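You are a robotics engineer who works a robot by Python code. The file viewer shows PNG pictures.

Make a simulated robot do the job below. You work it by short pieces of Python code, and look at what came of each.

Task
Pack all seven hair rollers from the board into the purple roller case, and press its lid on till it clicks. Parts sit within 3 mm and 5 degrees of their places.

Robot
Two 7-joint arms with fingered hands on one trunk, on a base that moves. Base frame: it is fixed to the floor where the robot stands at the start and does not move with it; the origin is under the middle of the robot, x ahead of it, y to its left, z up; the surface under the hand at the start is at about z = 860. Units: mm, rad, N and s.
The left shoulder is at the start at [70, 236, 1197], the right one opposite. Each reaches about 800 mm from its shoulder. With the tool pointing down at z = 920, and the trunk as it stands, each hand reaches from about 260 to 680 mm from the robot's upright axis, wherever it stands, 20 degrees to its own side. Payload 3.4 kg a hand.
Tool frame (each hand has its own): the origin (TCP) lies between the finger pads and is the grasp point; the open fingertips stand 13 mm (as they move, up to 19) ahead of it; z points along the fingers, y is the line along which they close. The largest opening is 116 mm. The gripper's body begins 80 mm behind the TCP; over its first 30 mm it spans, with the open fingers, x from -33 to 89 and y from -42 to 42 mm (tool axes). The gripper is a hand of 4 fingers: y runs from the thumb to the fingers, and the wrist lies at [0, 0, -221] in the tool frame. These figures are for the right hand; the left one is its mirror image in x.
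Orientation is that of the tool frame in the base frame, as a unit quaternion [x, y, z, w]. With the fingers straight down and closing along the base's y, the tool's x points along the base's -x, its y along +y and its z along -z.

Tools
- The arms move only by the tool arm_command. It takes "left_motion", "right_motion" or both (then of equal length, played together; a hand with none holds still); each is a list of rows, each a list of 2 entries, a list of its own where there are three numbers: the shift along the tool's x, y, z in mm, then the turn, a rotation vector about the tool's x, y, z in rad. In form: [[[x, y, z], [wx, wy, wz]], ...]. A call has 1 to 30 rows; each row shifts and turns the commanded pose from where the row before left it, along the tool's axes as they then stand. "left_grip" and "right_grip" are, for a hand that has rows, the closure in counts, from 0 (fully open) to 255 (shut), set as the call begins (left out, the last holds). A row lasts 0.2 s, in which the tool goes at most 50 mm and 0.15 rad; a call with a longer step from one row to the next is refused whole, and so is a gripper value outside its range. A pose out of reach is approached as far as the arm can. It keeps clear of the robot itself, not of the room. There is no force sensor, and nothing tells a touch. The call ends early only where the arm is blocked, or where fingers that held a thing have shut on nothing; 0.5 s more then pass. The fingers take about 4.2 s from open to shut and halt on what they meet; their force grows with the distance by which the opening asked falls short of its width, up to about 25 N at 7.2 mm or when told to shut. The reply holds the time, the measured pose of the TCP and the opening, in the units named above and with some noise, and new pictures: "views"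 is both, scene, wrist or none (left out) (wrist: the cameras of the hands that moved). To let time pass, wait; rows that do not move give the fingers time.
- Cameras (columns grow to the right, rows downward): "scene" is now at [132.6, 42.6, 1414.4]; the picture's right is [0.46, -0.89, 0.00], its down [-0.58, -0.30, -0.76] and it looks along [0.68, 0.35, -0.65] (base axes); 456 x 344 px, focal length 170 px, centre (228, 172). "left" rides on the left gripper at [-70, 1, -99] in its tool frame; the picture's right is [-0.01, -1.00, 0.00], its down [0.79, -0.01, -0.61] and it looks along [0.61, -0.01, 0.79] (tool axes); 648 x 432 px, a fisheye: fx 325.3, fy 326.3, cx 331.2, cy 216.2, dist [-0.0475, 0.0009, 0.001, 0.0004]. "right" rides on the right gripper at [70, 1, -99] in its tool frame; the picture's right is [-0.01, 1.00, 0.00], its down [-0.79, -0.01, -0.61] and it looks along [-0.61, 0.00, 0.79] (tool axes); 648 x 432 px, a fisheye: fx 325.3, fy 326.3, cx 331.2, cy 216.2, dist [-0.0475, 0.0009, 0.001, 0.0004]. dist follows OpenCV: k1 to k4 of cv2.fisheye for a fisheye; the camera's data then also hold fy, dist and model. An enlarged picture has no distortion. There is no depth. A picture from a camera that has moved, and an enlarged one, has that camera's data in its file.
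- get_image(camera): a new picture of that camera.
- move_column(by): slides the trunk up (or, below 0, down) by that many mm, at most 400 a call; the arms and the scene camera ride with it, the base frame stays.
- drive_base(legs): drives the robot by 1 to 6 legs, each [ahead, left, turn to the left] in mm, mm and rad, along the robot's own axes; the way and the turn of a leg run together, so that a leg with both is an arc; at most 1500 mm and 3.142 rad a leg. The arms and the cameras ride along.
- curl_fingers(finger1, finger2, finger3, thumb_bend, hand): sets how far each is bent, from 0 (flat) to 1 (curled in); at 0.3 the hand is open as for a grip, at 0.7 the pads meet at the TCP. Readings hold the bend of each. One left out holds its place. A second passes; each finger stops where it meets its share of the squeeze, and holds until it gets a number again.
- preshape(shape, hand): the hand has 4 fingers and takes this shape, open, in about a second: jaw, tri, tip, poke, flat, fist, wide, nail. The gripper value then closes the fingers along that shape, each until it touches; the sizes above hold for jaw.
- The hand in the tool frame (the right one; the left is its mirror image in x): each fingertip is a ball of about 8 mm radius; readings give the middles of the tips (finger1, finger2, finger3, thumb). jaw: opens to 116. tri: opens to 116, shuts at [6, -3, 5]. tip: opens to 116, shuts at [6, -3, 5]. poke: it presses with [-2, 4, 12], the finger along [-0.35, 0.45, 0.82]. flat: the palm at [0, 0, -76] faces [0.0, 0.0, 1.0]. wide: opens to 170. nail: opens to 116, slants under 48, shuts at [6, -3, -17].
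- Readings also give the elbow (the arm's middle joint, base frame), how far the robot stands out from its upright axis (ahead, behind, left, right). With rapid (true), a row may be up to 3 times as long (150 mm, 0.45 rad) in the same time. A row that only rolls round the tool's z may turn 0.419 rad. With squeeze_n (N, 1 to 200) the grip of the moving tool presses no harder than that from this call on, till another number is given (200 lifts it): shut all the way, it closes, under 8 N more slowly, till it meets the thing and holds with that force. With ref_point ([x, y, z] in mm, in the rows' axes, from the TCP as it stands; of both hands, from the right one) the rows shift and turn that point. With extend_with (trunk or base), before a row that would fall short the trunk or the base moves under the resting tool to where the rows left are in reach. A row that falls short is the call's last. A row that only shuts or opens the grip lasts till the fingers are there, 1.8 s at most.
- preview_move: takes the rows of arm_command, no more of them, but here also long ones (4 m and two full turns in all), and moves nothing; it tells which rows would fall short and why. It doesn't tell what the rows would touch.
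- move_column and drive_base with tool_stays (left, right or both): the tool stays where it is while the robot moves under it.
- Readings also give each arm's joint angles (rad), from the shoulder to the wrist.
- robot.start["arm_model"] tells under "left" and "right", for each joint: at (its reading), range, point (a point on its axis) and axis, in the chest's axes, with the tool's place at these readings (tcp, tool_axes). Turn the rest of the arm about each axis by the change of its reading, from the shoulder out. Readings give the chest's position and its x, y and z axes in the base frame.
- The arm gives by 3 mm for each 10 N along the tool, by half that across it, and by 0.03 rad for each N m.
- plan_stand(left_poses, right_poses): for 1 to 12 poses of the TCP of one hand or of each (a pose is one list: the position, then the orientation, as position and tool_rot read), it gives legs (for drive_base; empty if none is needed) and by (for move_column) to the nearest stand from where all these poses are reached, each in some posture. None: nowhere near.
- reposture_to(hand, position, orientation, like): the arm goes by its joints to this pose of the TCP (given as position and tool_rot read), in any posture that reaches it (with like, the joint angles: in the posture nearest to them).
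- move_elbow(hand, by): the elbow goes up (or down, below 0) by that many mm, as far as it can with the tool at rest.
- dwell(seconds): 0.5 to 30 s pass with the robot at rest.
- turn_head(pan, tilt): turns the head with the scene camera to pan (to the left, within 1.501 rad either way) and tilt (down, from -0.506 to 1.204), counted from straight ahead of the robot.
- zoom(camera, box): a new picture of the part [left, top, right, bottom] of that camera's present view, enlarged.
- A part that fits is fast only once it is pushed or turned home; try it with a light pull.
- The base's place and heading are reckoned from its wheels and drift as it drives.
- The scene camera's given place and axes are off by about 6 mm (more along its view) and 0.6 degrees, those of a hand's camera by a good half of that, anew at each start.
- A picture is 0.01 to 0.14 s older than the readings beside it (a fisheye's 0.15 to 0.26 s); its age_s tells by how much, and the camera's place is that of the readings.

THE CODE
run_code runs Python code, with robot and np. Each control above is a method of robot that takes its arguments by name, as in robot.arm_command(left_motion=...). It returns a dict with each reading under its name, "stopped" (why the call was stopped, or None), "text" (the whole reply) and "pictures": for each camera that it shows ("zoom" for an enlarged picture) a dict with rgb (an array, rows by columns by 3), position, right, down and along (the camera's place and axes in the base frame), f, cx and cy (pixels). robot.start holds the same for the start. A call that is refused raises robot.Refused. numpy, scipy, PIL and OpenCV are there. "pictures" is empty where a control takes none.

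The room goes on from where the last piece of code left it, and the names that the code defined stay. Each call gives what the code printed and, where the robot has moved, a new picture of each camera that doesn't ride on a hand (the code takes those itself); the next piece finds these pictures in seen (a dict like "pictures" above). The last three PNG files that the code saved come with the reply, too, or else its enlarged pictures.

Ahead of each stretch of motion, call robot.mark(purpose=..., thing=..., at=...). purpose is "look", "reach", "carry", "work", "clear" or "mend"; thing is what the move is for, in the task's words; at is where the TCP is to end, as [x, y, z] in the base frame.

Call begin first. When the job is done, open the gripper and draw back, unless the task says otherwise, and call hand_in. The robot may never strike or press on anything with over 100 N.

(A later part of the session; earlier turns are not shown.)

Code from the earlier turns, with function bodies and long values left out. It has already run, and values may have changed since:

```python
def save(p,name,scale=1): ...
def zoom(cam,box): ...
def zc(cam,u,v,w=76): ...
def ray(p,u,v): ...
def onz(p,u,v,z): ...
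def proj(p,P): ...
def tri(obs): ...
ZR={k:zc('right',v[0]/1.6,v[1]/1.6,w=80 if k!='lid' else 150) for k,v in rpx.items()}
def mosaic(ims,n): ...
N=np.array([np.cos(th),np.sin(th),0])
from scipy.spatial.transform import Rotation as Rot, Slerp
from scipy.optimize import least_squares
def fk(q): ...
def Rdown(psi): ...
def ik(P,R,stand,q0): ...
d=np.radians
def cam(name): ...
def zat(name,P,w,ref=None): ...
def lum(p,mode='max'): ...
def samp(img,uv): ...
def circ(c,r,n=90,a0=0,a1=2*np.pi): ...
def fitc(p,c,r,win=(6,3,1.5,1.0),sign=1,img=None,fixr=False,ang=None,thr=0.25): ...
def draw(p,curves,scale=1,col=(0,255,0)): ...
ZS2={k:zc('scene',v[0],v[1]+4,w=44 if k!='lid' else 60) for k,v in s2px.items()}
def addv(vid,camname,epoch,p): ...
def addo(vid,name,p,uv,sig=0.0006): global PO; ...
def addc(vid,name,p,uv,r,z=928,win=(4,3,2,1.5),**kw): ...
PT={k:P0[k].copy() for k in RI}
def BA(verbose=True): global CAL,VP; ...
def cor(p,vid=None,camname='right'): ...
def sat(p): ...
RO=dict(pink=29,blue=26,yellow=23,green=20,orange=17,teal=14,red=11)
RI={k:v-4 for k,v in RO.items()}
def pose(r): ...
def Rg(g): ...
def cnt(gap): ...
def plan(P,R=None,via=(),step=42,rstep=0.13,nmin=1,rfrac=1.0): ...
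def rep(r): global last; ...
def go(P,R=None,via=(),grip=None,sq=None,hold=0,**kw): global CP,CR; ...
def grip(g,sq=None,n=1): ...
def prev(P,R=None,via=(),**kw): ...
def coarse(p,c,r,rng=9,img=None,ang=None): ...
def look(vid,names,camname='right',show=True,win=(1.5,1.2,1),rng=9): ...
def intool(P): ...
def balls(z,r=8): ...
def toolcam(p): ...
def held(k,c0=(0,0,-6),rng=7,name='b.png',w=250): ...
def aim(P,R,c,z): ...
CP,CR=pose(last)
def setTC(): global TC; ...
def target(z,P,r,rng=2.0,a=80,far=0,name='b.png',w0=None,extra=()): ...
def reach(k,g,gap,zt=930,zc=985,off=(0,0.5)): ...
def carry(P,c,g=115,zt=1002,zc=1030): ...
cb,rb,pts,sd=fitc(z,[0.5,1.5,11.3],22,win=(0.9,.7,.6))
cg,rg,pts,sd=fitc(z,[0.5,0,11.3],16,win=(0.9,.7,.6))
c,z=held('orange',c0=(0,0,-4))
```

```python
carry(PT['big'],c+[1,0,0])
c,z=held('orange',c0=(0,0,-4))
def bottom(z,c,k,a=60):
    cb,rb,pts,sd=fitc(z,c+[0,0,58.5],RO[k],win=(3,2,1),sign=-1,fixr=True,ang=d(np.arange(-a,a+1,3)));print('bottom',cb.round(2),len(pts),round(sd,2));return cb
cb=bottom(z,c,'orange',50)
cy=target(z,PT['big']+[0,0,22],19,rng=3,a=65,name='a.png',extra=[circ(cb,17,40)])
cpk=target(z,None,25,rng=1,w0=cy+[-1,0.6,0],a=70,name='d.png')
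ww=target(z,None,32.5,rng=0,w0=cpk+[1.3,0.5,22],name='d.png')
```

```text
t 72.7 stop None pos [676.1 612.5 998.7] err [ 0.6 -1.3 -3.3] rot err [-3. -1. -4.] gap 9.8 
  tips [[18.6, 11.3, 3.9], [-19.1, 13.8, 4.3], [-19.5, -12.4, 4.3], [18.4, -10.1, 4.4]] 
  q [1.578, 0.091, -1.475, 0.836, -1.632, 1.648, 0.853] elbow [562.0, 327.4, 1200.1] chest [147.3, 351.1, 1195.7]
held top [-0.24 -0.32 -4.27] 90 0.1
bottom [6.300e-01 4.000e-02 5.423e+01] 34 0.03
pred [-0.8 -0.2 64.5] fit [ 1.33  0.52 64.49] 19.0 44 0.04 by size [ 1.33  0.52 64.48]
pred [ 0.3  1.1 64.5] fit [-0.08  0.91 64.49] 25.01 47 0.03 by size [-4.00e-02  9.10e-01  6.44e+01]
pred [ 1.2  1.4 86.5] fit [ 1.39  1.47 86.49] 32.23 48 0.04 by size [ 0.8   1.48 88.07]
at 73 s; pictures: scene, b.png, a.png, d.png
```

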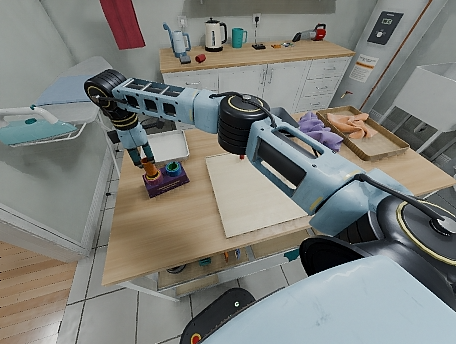

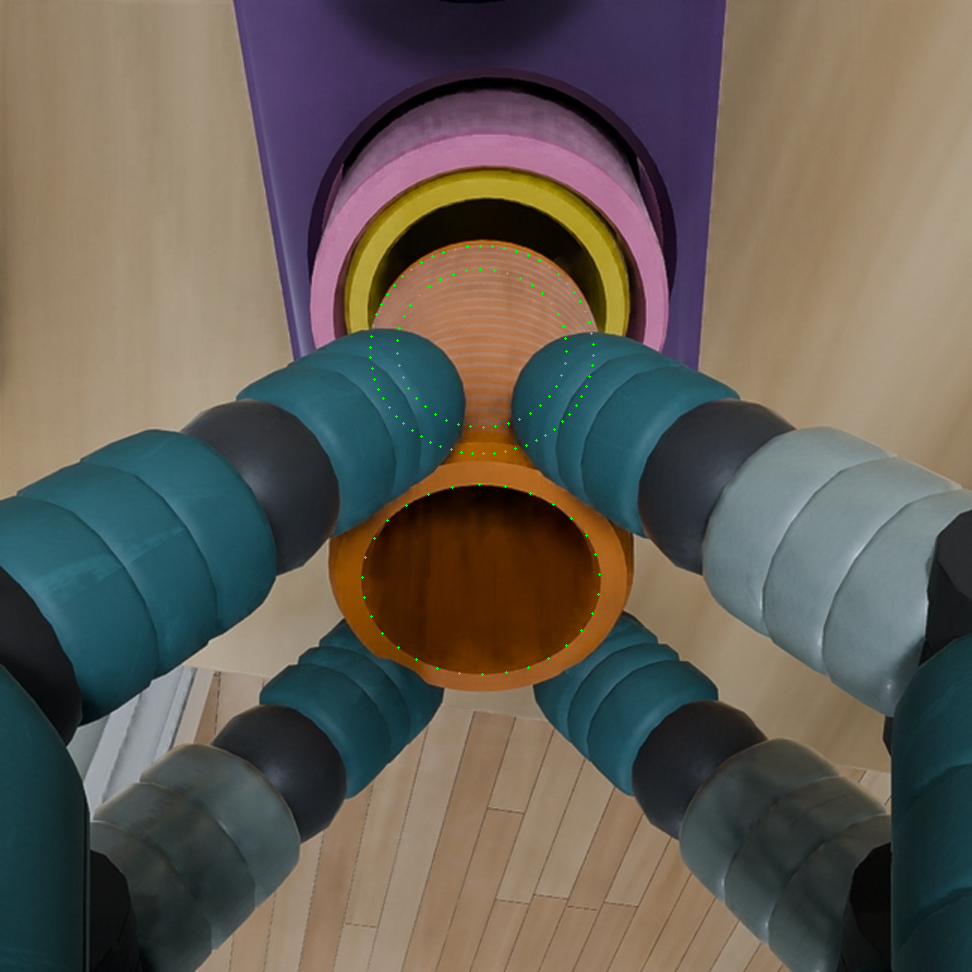

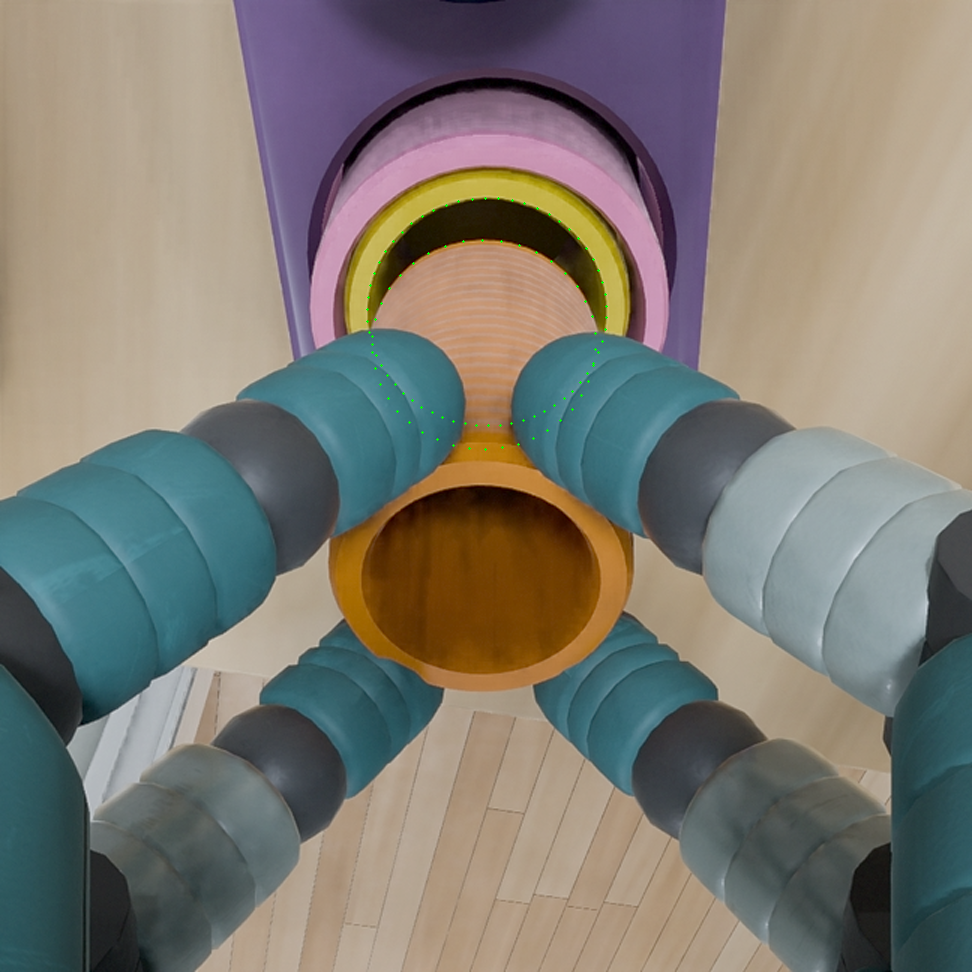

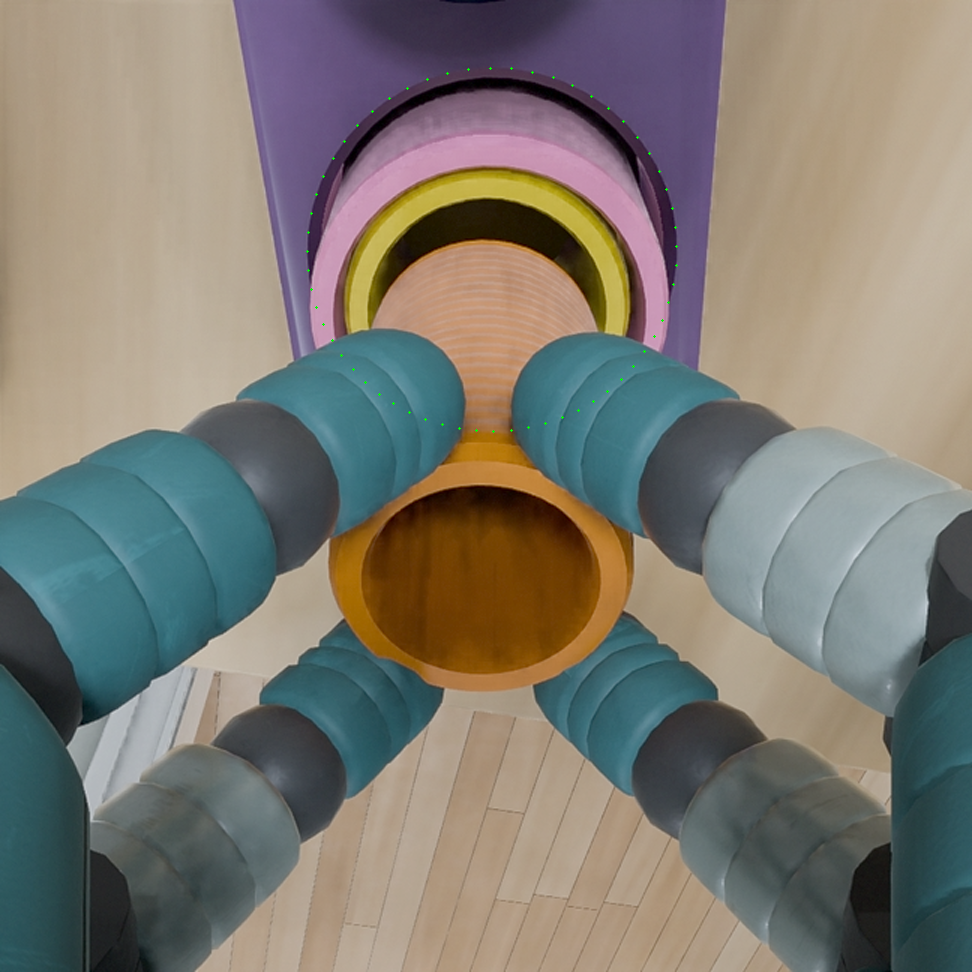

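```python
dl=CR@np.array([0.7,1.2,0])
go(CP+dl+[0,0,-51.5],via=[CP+dl+[0,0,-6]],step=8)
c,z=held('orange',c0=(0,0,-4))
ww=target(z,None,32.5,rng=0,w0=[0.3,0.5,35],a=60,name='a.png')
```

```text
t 75.1 stop None pos [674.5 612.3 948.6] err [-0.2 -0.3 -1.9] rot err [-3. -1. -4.] gap 9.8 
  tips [[18.6, 11.3, 3.9], [-19.1, 13.8, 4.3], [-19.5, -12.4, 4.3], [18.4, -10.1, 4.4]] 
  q [1.494, 0.101, -1.51, 0.853, -1.665, 1.56, 0.86] elbow [563.2, 325.0, 1176.5] chest [147.3, 351.1, 1195.7]
held top [-0.26 -0.31 -4.24] 90 0.1
pred [ 0.3  0.5 35. ] fit [ 0.49  0.24 35.  ] 31.91 30 0.05 by size [-0.81  0.23 37.49]
at 75 s; pictures: scene, b.png, a.png
```

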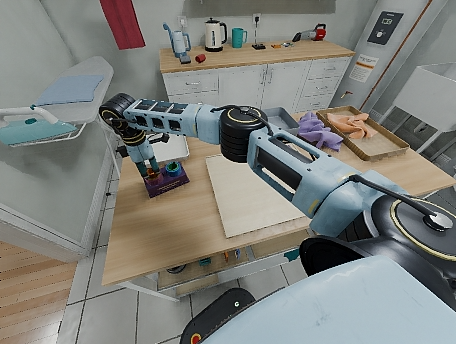

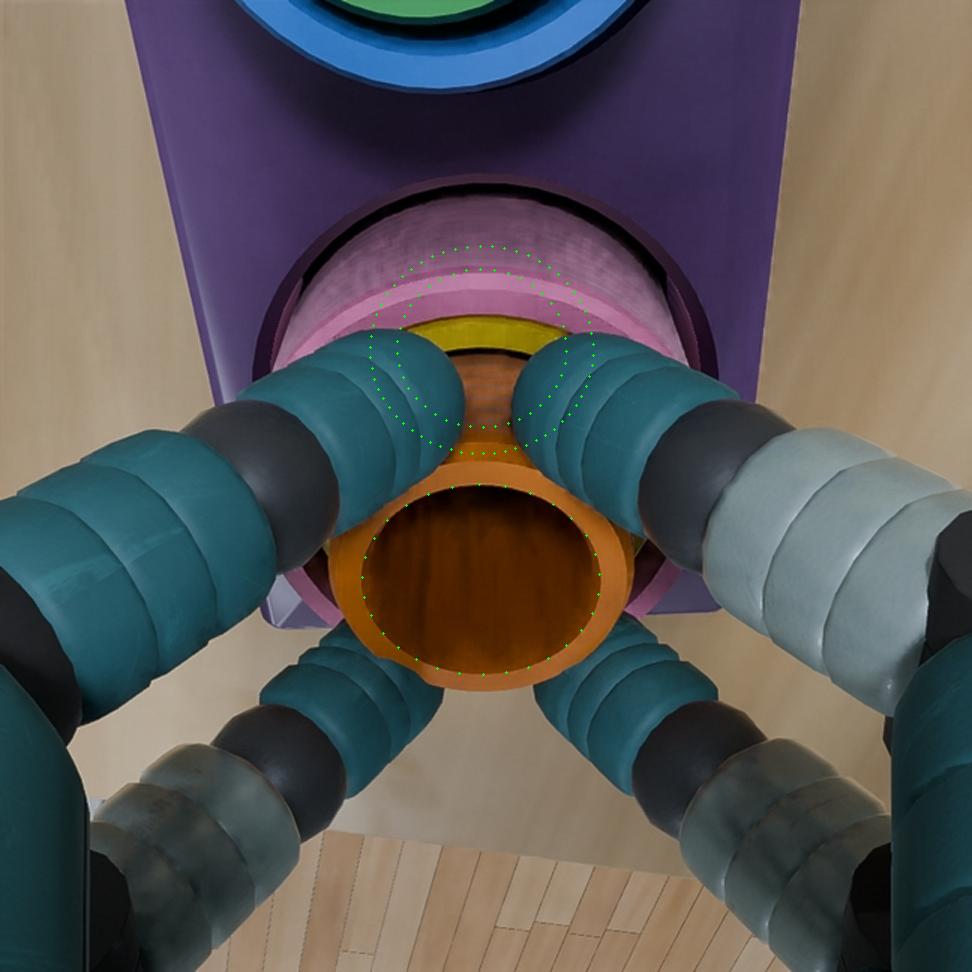

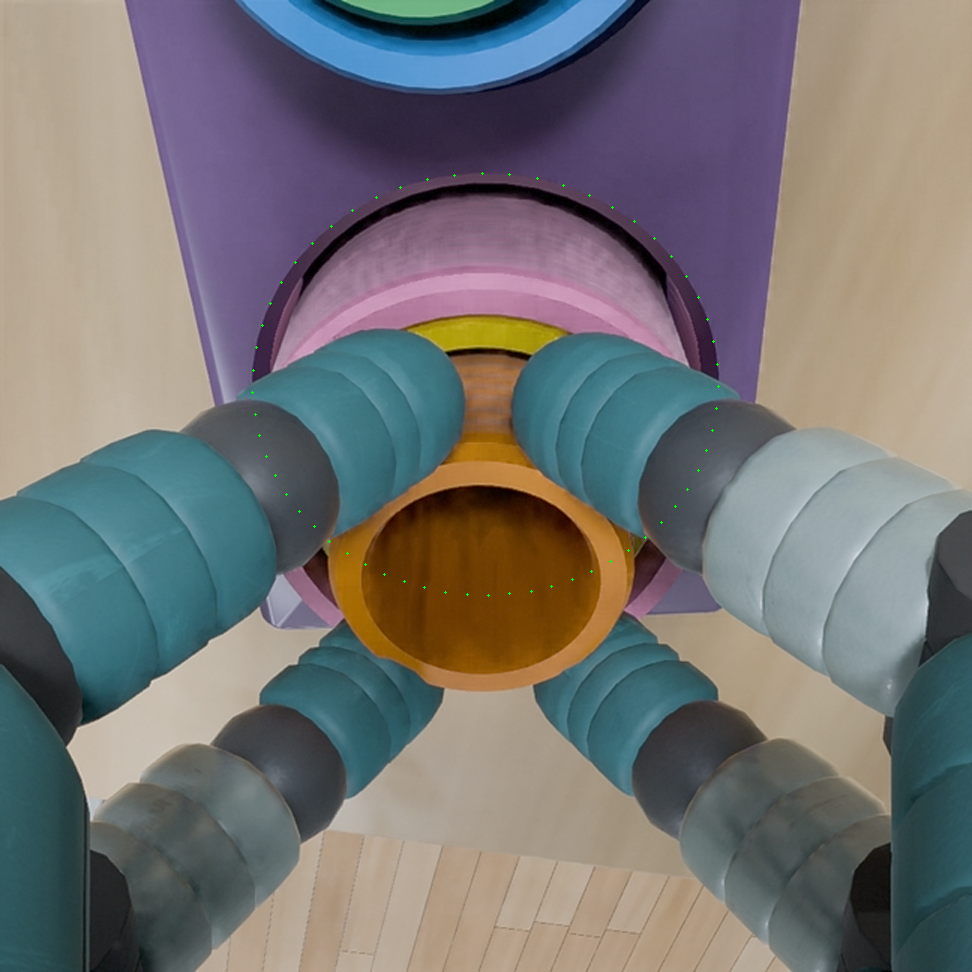

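```python
robot.mark(purpose='clear',thing='orange hair roller',at=[676,613,985])
grip(cnt(44))
c,z=held('orange',c0=(0,0,13),name='a.png');CPbig=CP.copy()
def nest(z,names,c0,rw):
    out={};cc=np.array(c0,float)
    for k in names:
        cc,rr,pts,sd=fitc(z,coarse(z,cc,RI[k],2.4),RI[k],win=(0.9,.7,.6));out[k]=cc.copy();print(k,cc.round(2),round(rr,2),len(pts),round(sd,2))
    return out
o_=nest(z,['orange','yellow','pink'],c,32.5)
ww=target(z,None,32.5,rng=0,w0=o_['pink']+[1,0.5,22],a=60,name='a.png')
zt=cor(ZS2['teal'],'S2');zt0=cor(ZR['teal'],'R0')
for zz_ in (905,915,925,935):
    print(zz_,[round(onz(zt,*uv,zz_)@N) for uv in [(0,108),(300,56)]],[round(onz(zt0,*uv,zz_)@N) for uv in [(0,520),(640,440)]],PT['teal']@N)
```

```text
t 76.1 stop None pos [674.5 612.1 948.7] err [-0.2 -0.5 -1.8] rot err [-2.  1. -4.] gap 45.1 
  tips [[18.9, 29.9, 5.0], [-19.0, 29.6, 4.5], [-18.4, -30.8, 5.3], [18.9, -31.2, 4.8]] 
  q [1.494, 0.101, -1.51, 0.855, -1.665, 1.56, 0.862] elbow [563.2, 325.0, 1176.5] chest [147.3, 351.1, 1195.7]
held top [ 1.59 -5.81 13.55] 90 0.07
orange [ 1.59 -5.81 13.55] 13.0 90 0.07
yellow [ 0.75 -4.02 13.55] 18.93 90 0.07
pink [-0.02 -2.15 13.55] 24.85 90 0.08
pred [ 1.  -1.7 35.5] fit [-1.46 -1.64 35.55] 34.04 30 0.16 by size [ 1.82 -1.52 29.44]
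905 [939, 943] [945, 943] 863.4626934063368
915 [927, 931] [931, 929] 863.4626934063368
925 [915, 919] [918, 915] 863.4626934063368
935 [903, 907] [904, 902] 863.4626934063368
at 76 s; pictures: scene, a.png
```

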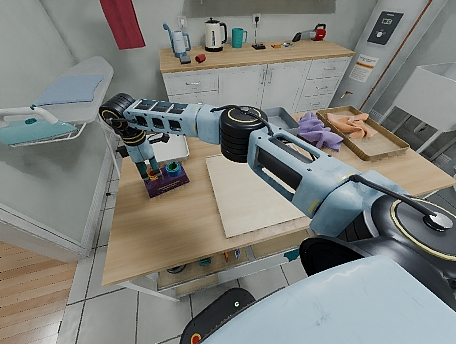

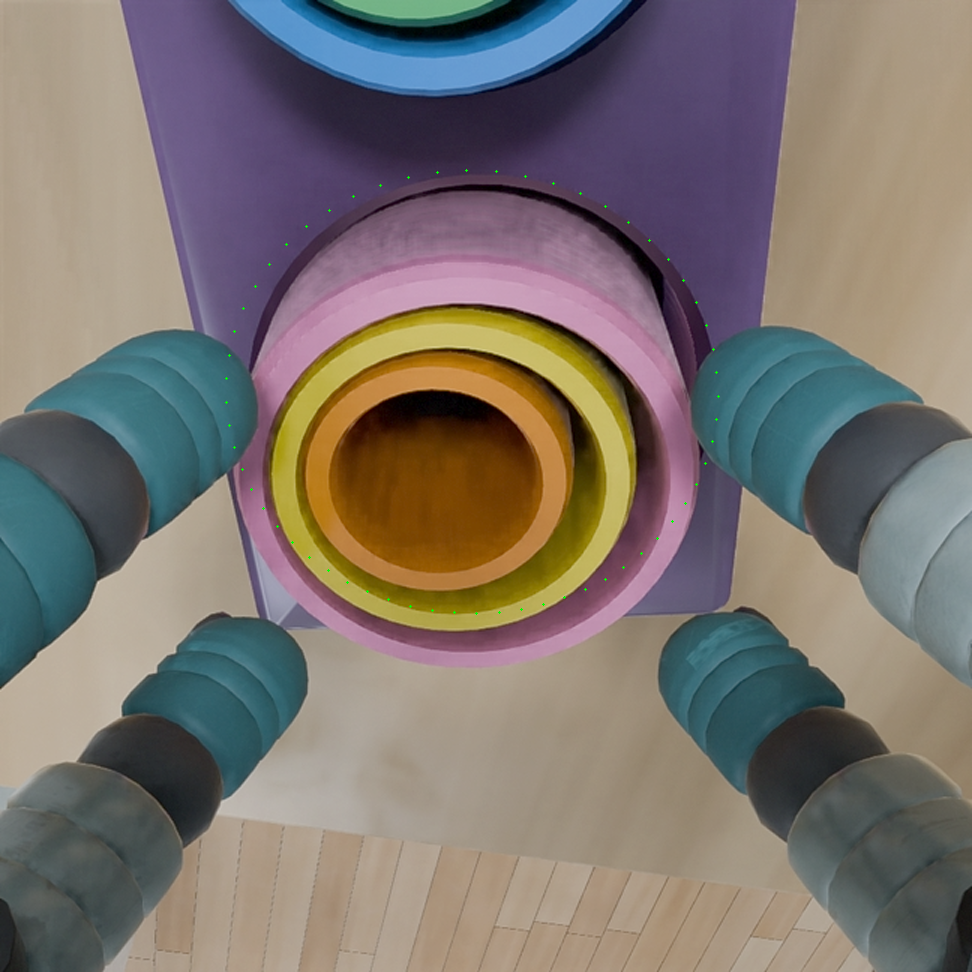

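```python
ww=target(z,None,32.5,rng=0,w0=[-0.4,-0.5,35.5],a=60,name='a.png')
robot.mark(purpose='reach',thing='teal hair roller',at=[858,111,930])
T=aim(PT['teal'],Rg(50),[6,-3],975);e=np.r_[(T-CP)[:2],0];e/=np.linalg.norm(e)
via=[CP+[0,0,25],np.r_[CP[:2],995]+30*e,np.r_[T[:2],1000]-60*e]
prev(T,Rg(50),via=via,step=36)
go(T,Rg(50),via=via,step=36)
rep(robot.preshape(shape='tri',hand='right'))
save(cam('right'),'b.png',1.6)
```

```text
pred [-0.4 -0.5 35.5] fit [ 0.08 -0.28 35.5 ] 32.04 30 0.08 by size [-0.95 -0.3  37.46]
every row is in reach
right fingertips at the last pose, as now bent (base frame): [[824.0, 121.0, 968.0], [848.0, 150.0, 968.0], [895.0, 111.0, 968.0], [871.0, 82.0, 968.0]]
t 81.4 stop None pos [858.3 115.8 971.6] err [-1.3 -1.4 -3.4] rot err [ 2.  1. -1.] gap 44.4 
  tips [[18.9, 29.9, 5.0], [-19.0, 29.6, 4.5], [-18.4, -30.8, 5.3], [19.2, -30.2, 4.9]] 
  q [1.485, 1.197, -1.443, 1.005, -1.623, 1.593, 1.047] elbow [563.0, 39.6, 1189.1] chest [147.8, 349.1, 1197.4]
t 82.3 stop None pos [858.1 116.  971.6] err [-1.5 -1.2 -3.4] rot err [ 2.  1. -1.] gap 115.7 
  tips [[19.0, 65.5, 5.2], [-18.8, 65.4, 4.3], [-19.1, -64.0, 5.5], [19.1, -64.4, 4.4]] 
  q [1.485, 1.197, -1.443, 1.005, -1.623, 1.593, 1.047] elbow [563.0, 39.6, 1189.1] chest [147.8, 349.1, 1197.4]
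at 82 s; pictures: scene, a.png, b.png
```

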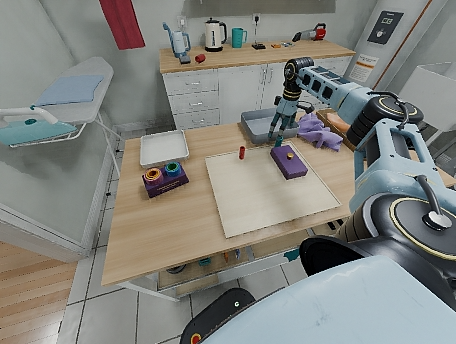

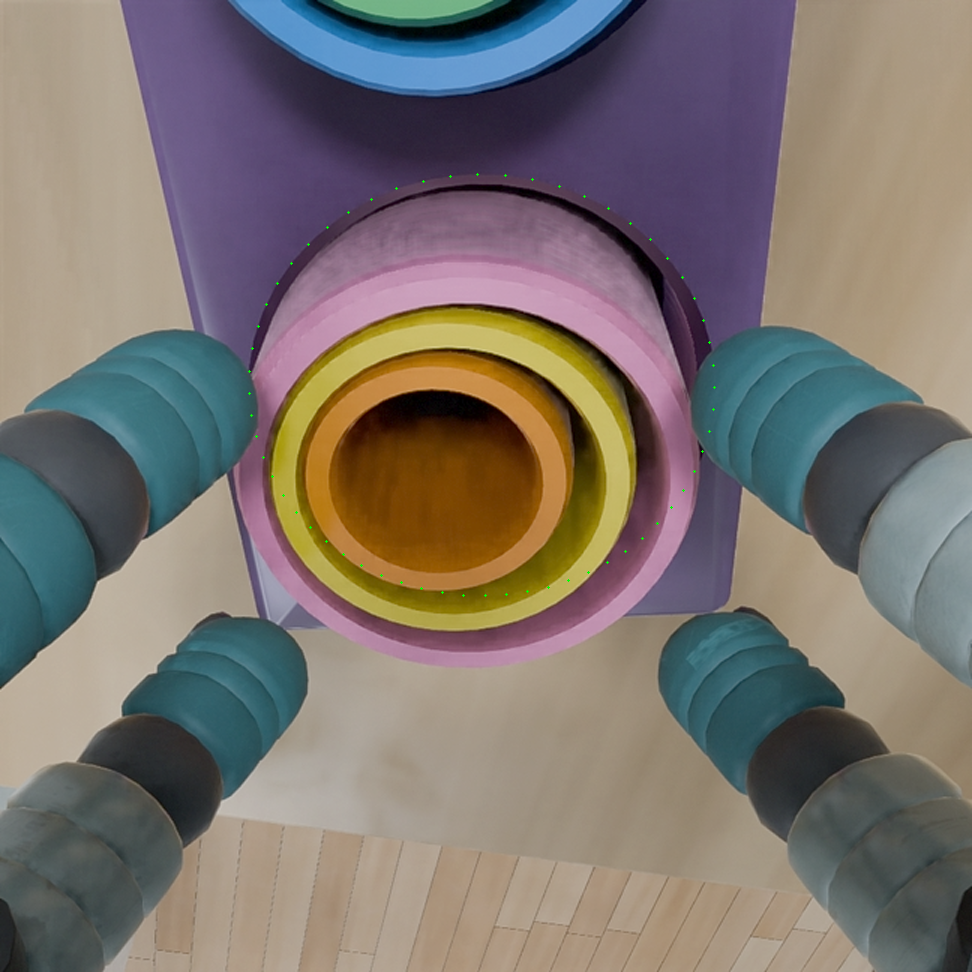

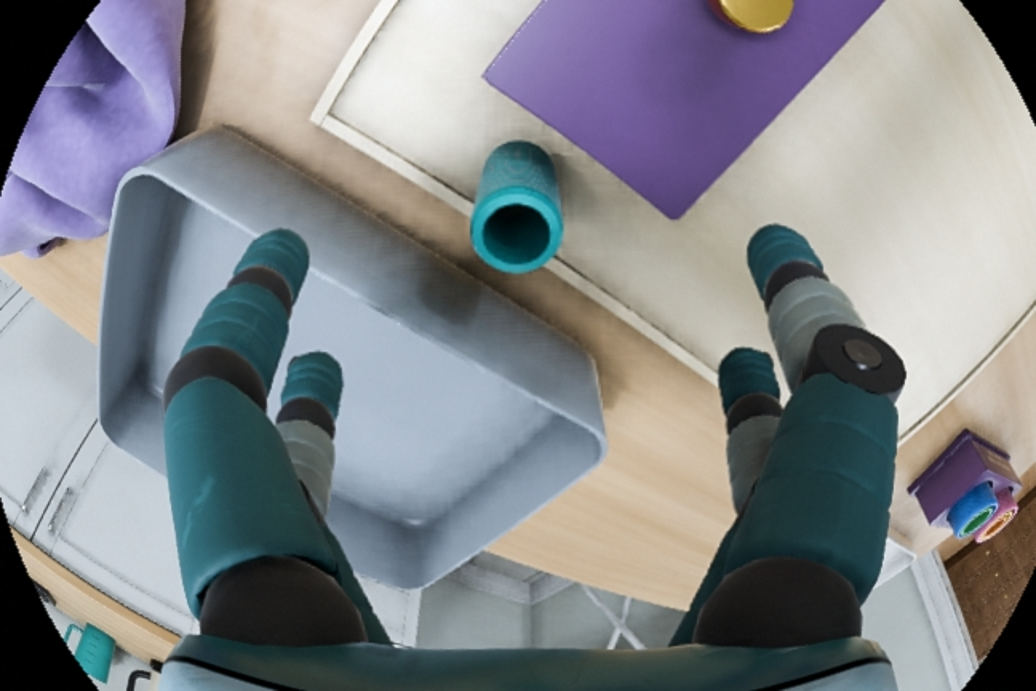

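```python
look('H5',['teal'],rng=5);BA(False);print(PT['teal'])
H5lid=zoom('right',[290,0,560,200])
T=aim(PT['teal'],Rg(100),[19.2,0.5],953)
go(T,Rg(100),grip=cnt(48),nmin=12)
c,z=held('teal',c0=(19,0,19))
```

```text
H5 teal [858.8 110.3 932.2] r 10.15 90 0.08 by size [858.2 109.6 934.3]
outliers []
[858.21610888 110.82893703 932.08380257]
t 85.2 stop None pos [855.5 129.  950.5] err [ 0.1 -0.8 -2.5] rot err [-2.  7. -3.] gap 48.5 
  tips [[19.3, 31.7, 4.6], [-19.4, 32.4, 5.0], [-19.1, -32.0, 4.0], [19.1, -31.6, 4.7]] 
  q [1.428, 1.187, -1.435, 1.037, -1.616, 1.552, 0.218] elbow [560.0, 40.4, 1183.9] chest [147.8, 349.2, 1197.4]
held top [20.66 -0.43 17.88] 90 0.06
at 85 s; pictures: scene, a.png, b.png
```

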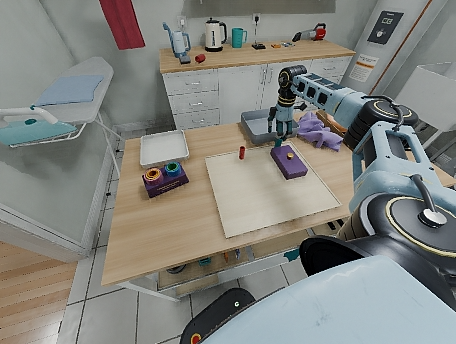

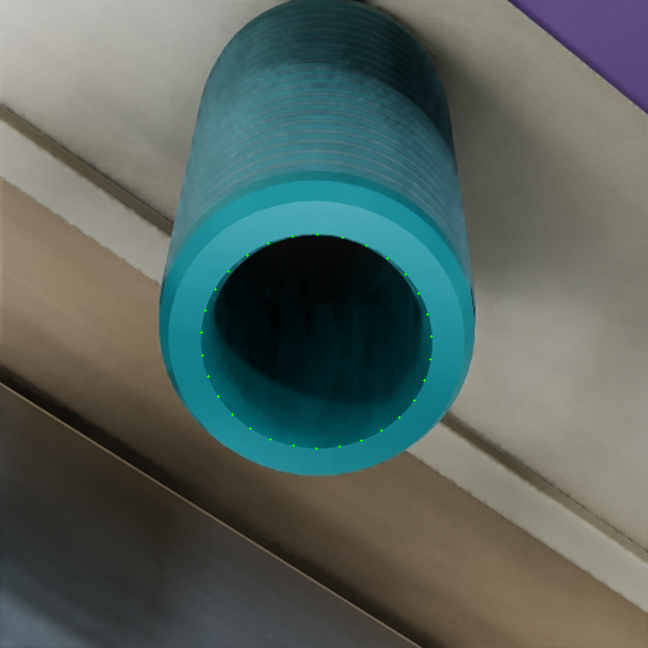

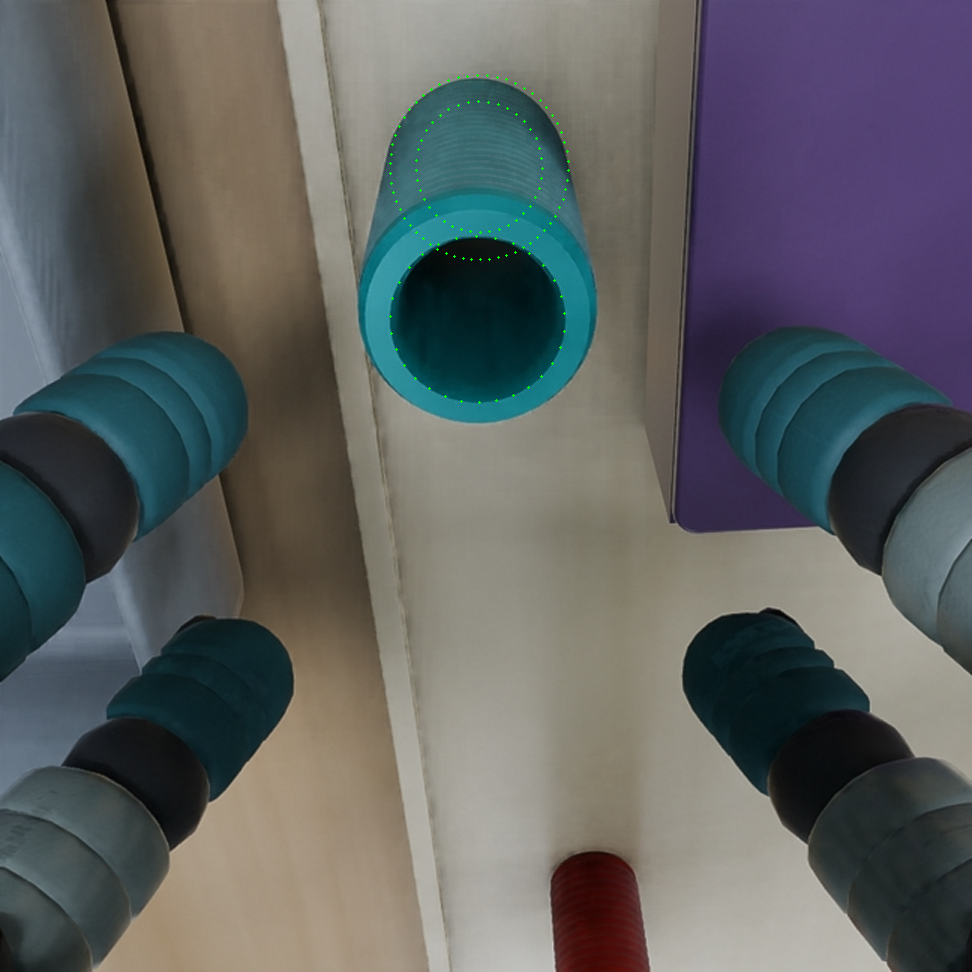

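```python
go(CP+CR@np.array([1.4,-0.7,0])+[0,0,-23],grip=cnt(38),step=9,nmin=4)
c,z=held('teal',c0=(19,0,-5))
```

```text
t 86.5 stop None pos [856.  128.  927.7] err [-0.3 -0.6 -2.3] rot err [-2.  7. -3.] gap 37.8 
  tips [[19.0, 26.1, 4.0], [-19.0, 25.5, 3.4], [-18.8, -26.7, 5.3], [18.0, -27.5, 4.9]] 
  q [1.381, 1.176, -1.442, 1.016, -1.607, 1.497, 0.209] elbow [561.0, 46.2, 1175.1] chest [147.8, 349.2, 1197.4]
held top [19.59  0.86 -4.25] 90 0.05
at 87 s; pictures: scene, b.png
```

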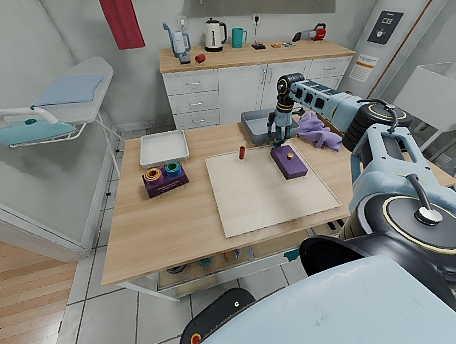

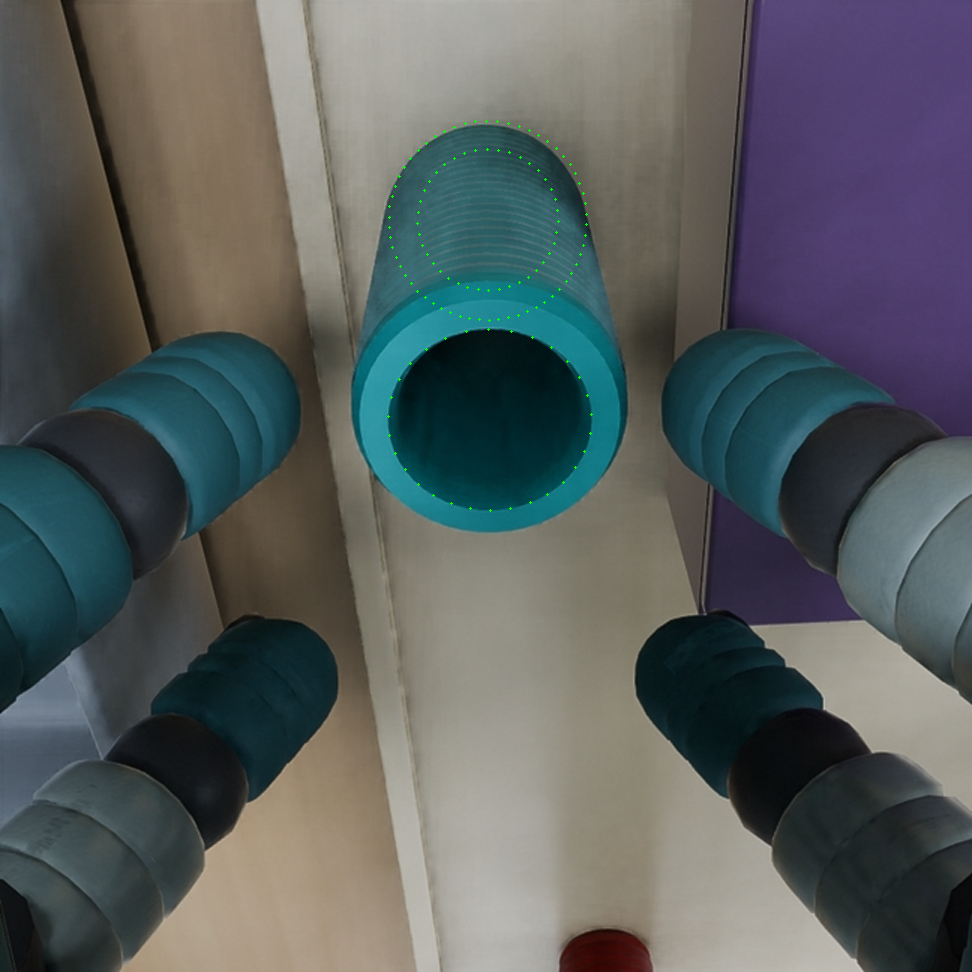

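```python
grip(cnt(18),sq=12)
c,z=held('teal',c0=(19,0,-5),name='a.png');cb=bottom(z,c,'teal',50)
```

```text
t 88.0 stop None pos [856.  127.9 927.7] err [-0.3 -0.7 -2.3] rot err [-2.  7. -3.] gap 20.2 
  tips [[18.9, 19.9, 3.5], [-18.6, 5.4, 0.5], [-18.8, -6.7, 0.6], [18.5, -18.6, 4.0]] 
  q [1.381, 1.176, -1.442, 1.018, -1.607, 1.497, 0.209] elbow [561.0, 46.2, 1175.1] chest [147.8, 349.2, 1197.4]
held top [19.84  1.58 -6.11] 90 0.07
bottom [1.793e+01 2.000e-02 5.239e+01] 29 0.15
at 88 s; pictures: scene, a.png
```

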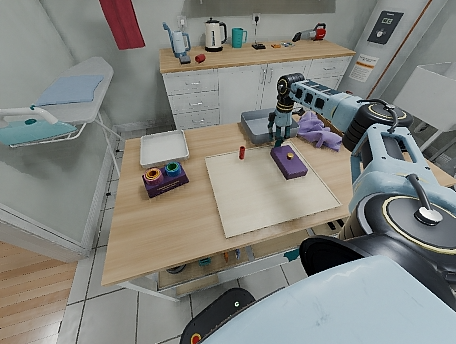

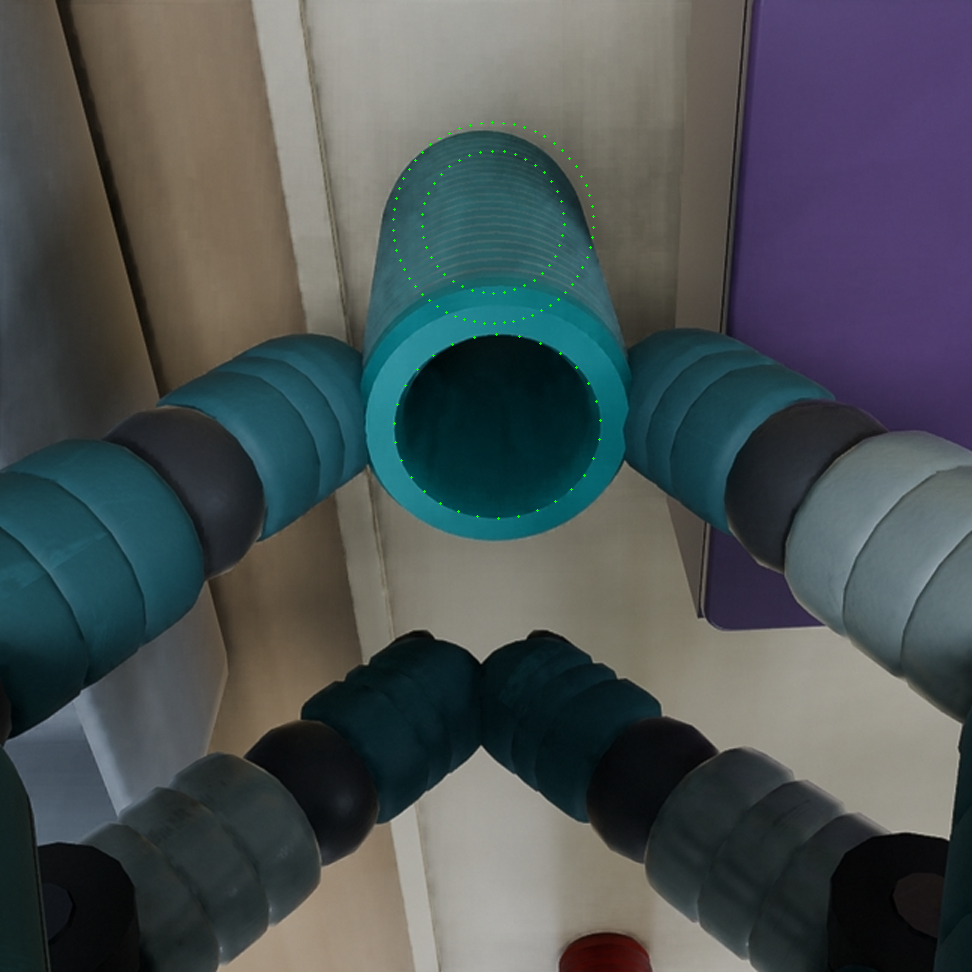

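```python
def pose5(z,k,c,a=55,name='b.png'):
    ct,rt,pt,sd=fitc(z,c,RI[k],win=(1.2,1,.8))
    cb,rb,pb,sd2=fitc(z,c+[0,0,58.5],RO[k],win=(3.5,2,1,.8),sign=-1,fixr=True,ang=d(np.arange(-a,a+1,3)))
    Dt=np.array([ray(z,*q)[1] for q in pt]);Db=np.array([ray(z,*q)[1] for q in pb]);o=z['position']
    def f(x):
        n=np.array([x[3],x[4],1.]);n/=np.linalg.norm(n);out=[]
        for D_,C,r_ in ((Dt,x[:3],RI[k]),(Db,x[:3]+58.5*n,RO[k])):
            P=o+D_*(((C-o)@n)/(D_@n))[:,None];out+=list(np.linalg.norm(P-C,axis=1)-r_)
        return np.array(out)
    r=least_squares(f,np.r_[c,0,0],loss='soft_l1',f_scale=.15);x=r.x;n=np.array([x[3],x[4],1.]);n/=np.linalg.norm(n)
    print('top',x[:3].round(2),'bottom',(x[:3]+60*n).round(2),'lean deg',np.degrees(x[3:]).round(2),r.fun.std().round(3),len(pt),len(pb))
    Q=Rot.align_vectors([n],[[0,0,1]])[0].as_matrix()
    save(draw(z,[x[:3]+circ([0,0,0],RI[k],30)@Q.T,x[:3]+circ([0,0,58.5],RO[k],40)@Q.T],1.5),name)
    return x[:3],n
robot.mark(purpose='carry',thing='teal hair roller',at=[700,567,948])
carry(PT['small']+Rg(115)@[1,-2.3,0],np.array([18.5,0.3,0]))
c,z=held('teal',c0=(19,0,-5));ct,n=pose5(z,'teal',c)
cy=target(z,PT['small']+[0,0,22]+Rg(115)@[1,-2,0],16,rng=3,a=80,name='a.png')
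save(zat('scene',PT['small']+[0,0,45],44),'c.png',2)
```

```text
t 93.9 stop None pos [701.2 566.  999.2] err [-1.7 -1.  -2.8] rot err [ 2.  6. -4.] gap 19.4 
  tips [[19.4, 20.7, 4.8], [-19.1, 9.6, 2.5], [-18.9, -11.8, 4.1], [17.8, -17.9, 4.8]] 
  q [1.573, 0.269, -1.471, 0.993, -1.62, 1.655, 0.831] elbow [581.4, 282.9, 1197.9] chest [148.2, 351.4, 1196.1]
held top [19.82  1.63 -5.53] 90 0.06
top [19.66  1.66 -5.2 ] bottom [18.86  0.24 54.78] lean deg [-0.76 -1.35] 0.036 90 37
pred [18.6 -1.7 64.9] fit [19.3   1.15 64.92] 15.99 54 0.03 by size [19.26  1.15 65.07]
at 94 s; pictures: scene, b.png, a.png, c.png
```

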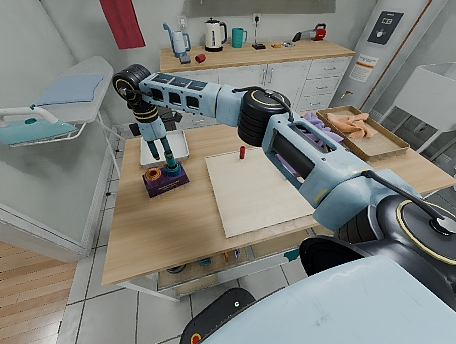

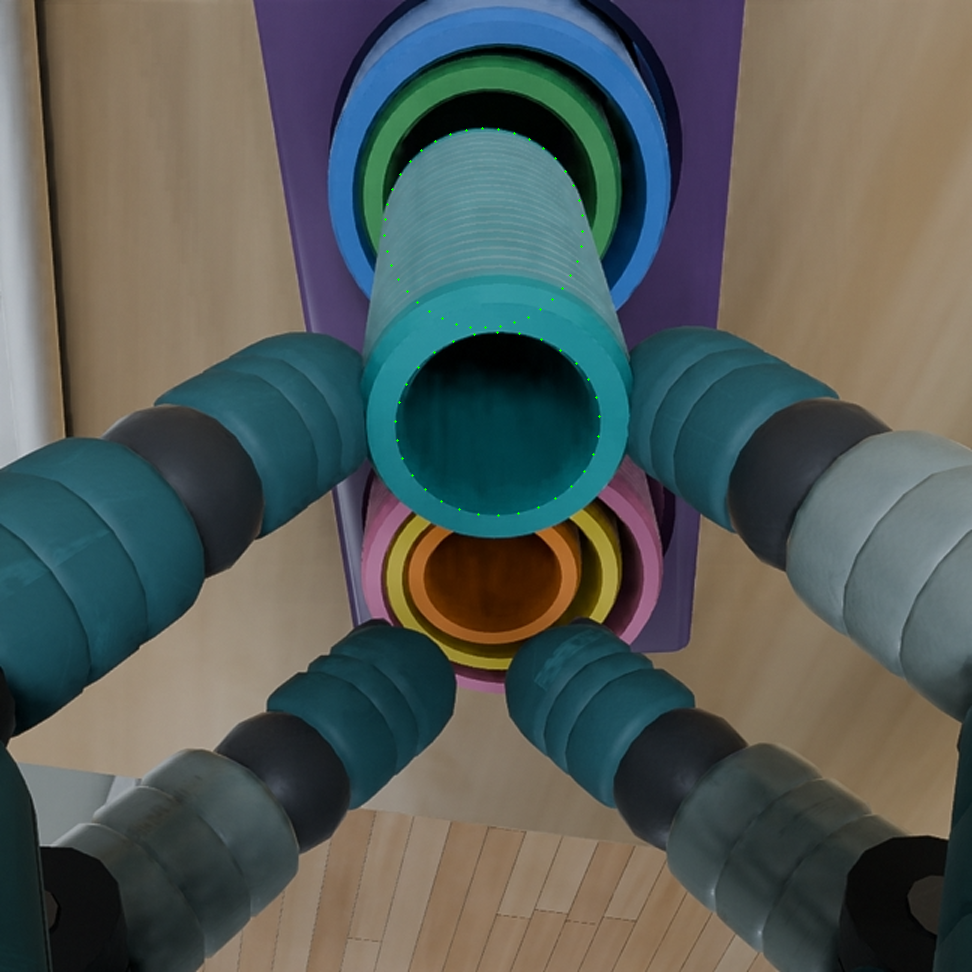

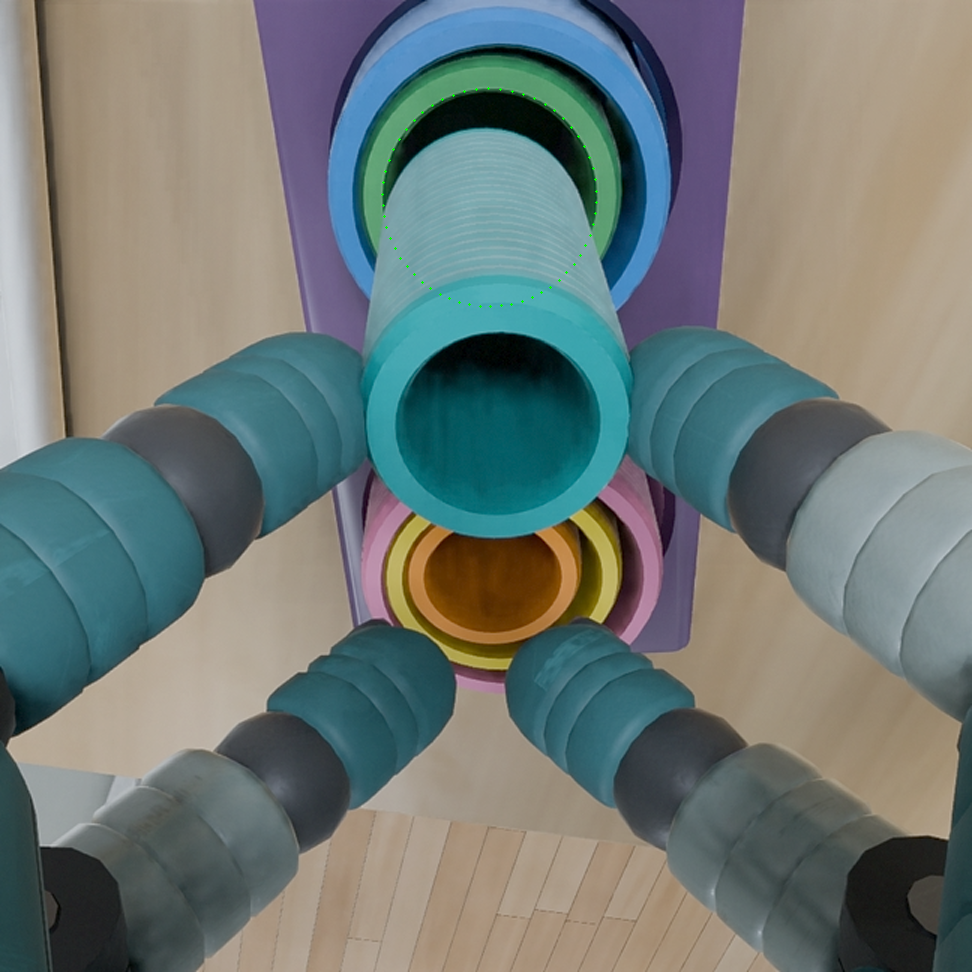

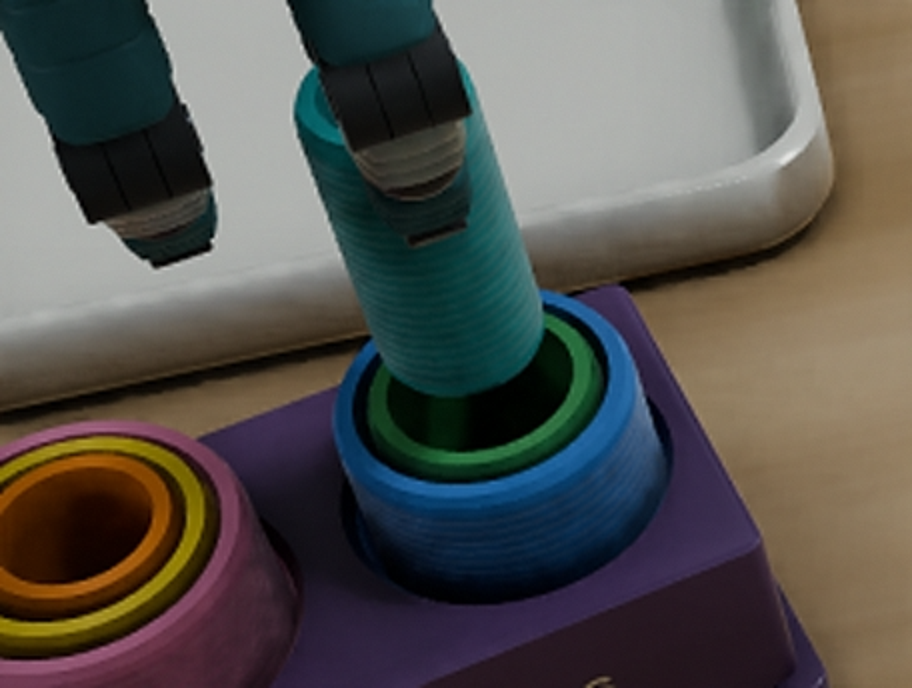

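```python
def straighten(ct,n,nv=(-0.008,0,1)):
    # new tool rotation that makes the roller axis vertical, and the TCP shift keeping its bottom in place
    Q=Rot.align_vectors([np.array(nv)/np.linalg.norm(nv)],[n])[0].as_matrix();b=ct+60*n
    return CR@Q,CR@(b-Q@b)
R0_=CR.copy();Rn_,sh=straighten(ct,n,(-0.012,-0.003,1))
P1=CP+sh+R0_@np.array([0.4,1.1,0])
go(P1+R0_@np.array([-1.2,3.6,0])+[0,0,-51],Rn_,via=[P1+[0,0,-7],P1+[0,0,-25],P1+[0,0,-42]],step=6,rfrac=0.2)
def held2(k,c0,w=300):
    z=toolcam(zoom('right',[331-w/2,0,331+w/2,w]))
    c,rr,pts,sd=fitc(z,coarse(z,np.array(c0,float),RI[k],5),RI[k],win=(1.5,1.2,1))
    o=z['position'];c=o+(c-o)*RI[k]/rr;print('held top',c.round(2),len(pts),round(sd,2));return c,z
c,z=held2('teal',(19,1,-5))
cg=target(z,None,16,rng=3,w0=[19.5,0,13.8],a=55,name='d.png')
cb=target(z,None,22,rng=2,w0=cg,a=55,name='d.png')
ww=target(z,None,29.5,rng=0,w0=cb+[-1,1.0,22],a=70,name='a.png',extra=[circ(cg,16,40),circ(cb,22,40)])
```

```text
t 96.5 stop None pos [700.4 564.8 950.1] err [ 1.2 -1.4 -0.9] rot err [-1. -2. -2.] gap 19.4 
  tips [[19.4, 20.7, 4.8], [-19.1, 9.6, 2.5], [-18.9, -11.8, 4.1], [17.8, -17.9, 4.8]] 
  q [1.492, 0.269, -1.504, 0.993, -1.648, 1.581, 0.831] elbow [582.1, 284.6, 1176.7] chest [148.1, 351.5, 1196.1]
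held top [19.74  1.61 -5.37] 90 0.07
pred [19.5  0.  13.8] fit [19.92 -0.29 13.8 ] 15.9 37 0.04 by size [19.61 -0.3  14.48]
pred [19.9 -0.3 13.8] fit [19.58 -0.7  13.8 ] 21.55 37 0.03 by size [18.49 -0.73 16.19]
pred [18.6  0.3 35.8] fit [18.56  0.15 35.8 ] 28.64 47 0.05 by size [16.99  0.12 39.84]
at 97 s; pictures: scene, d.png, a.png
```

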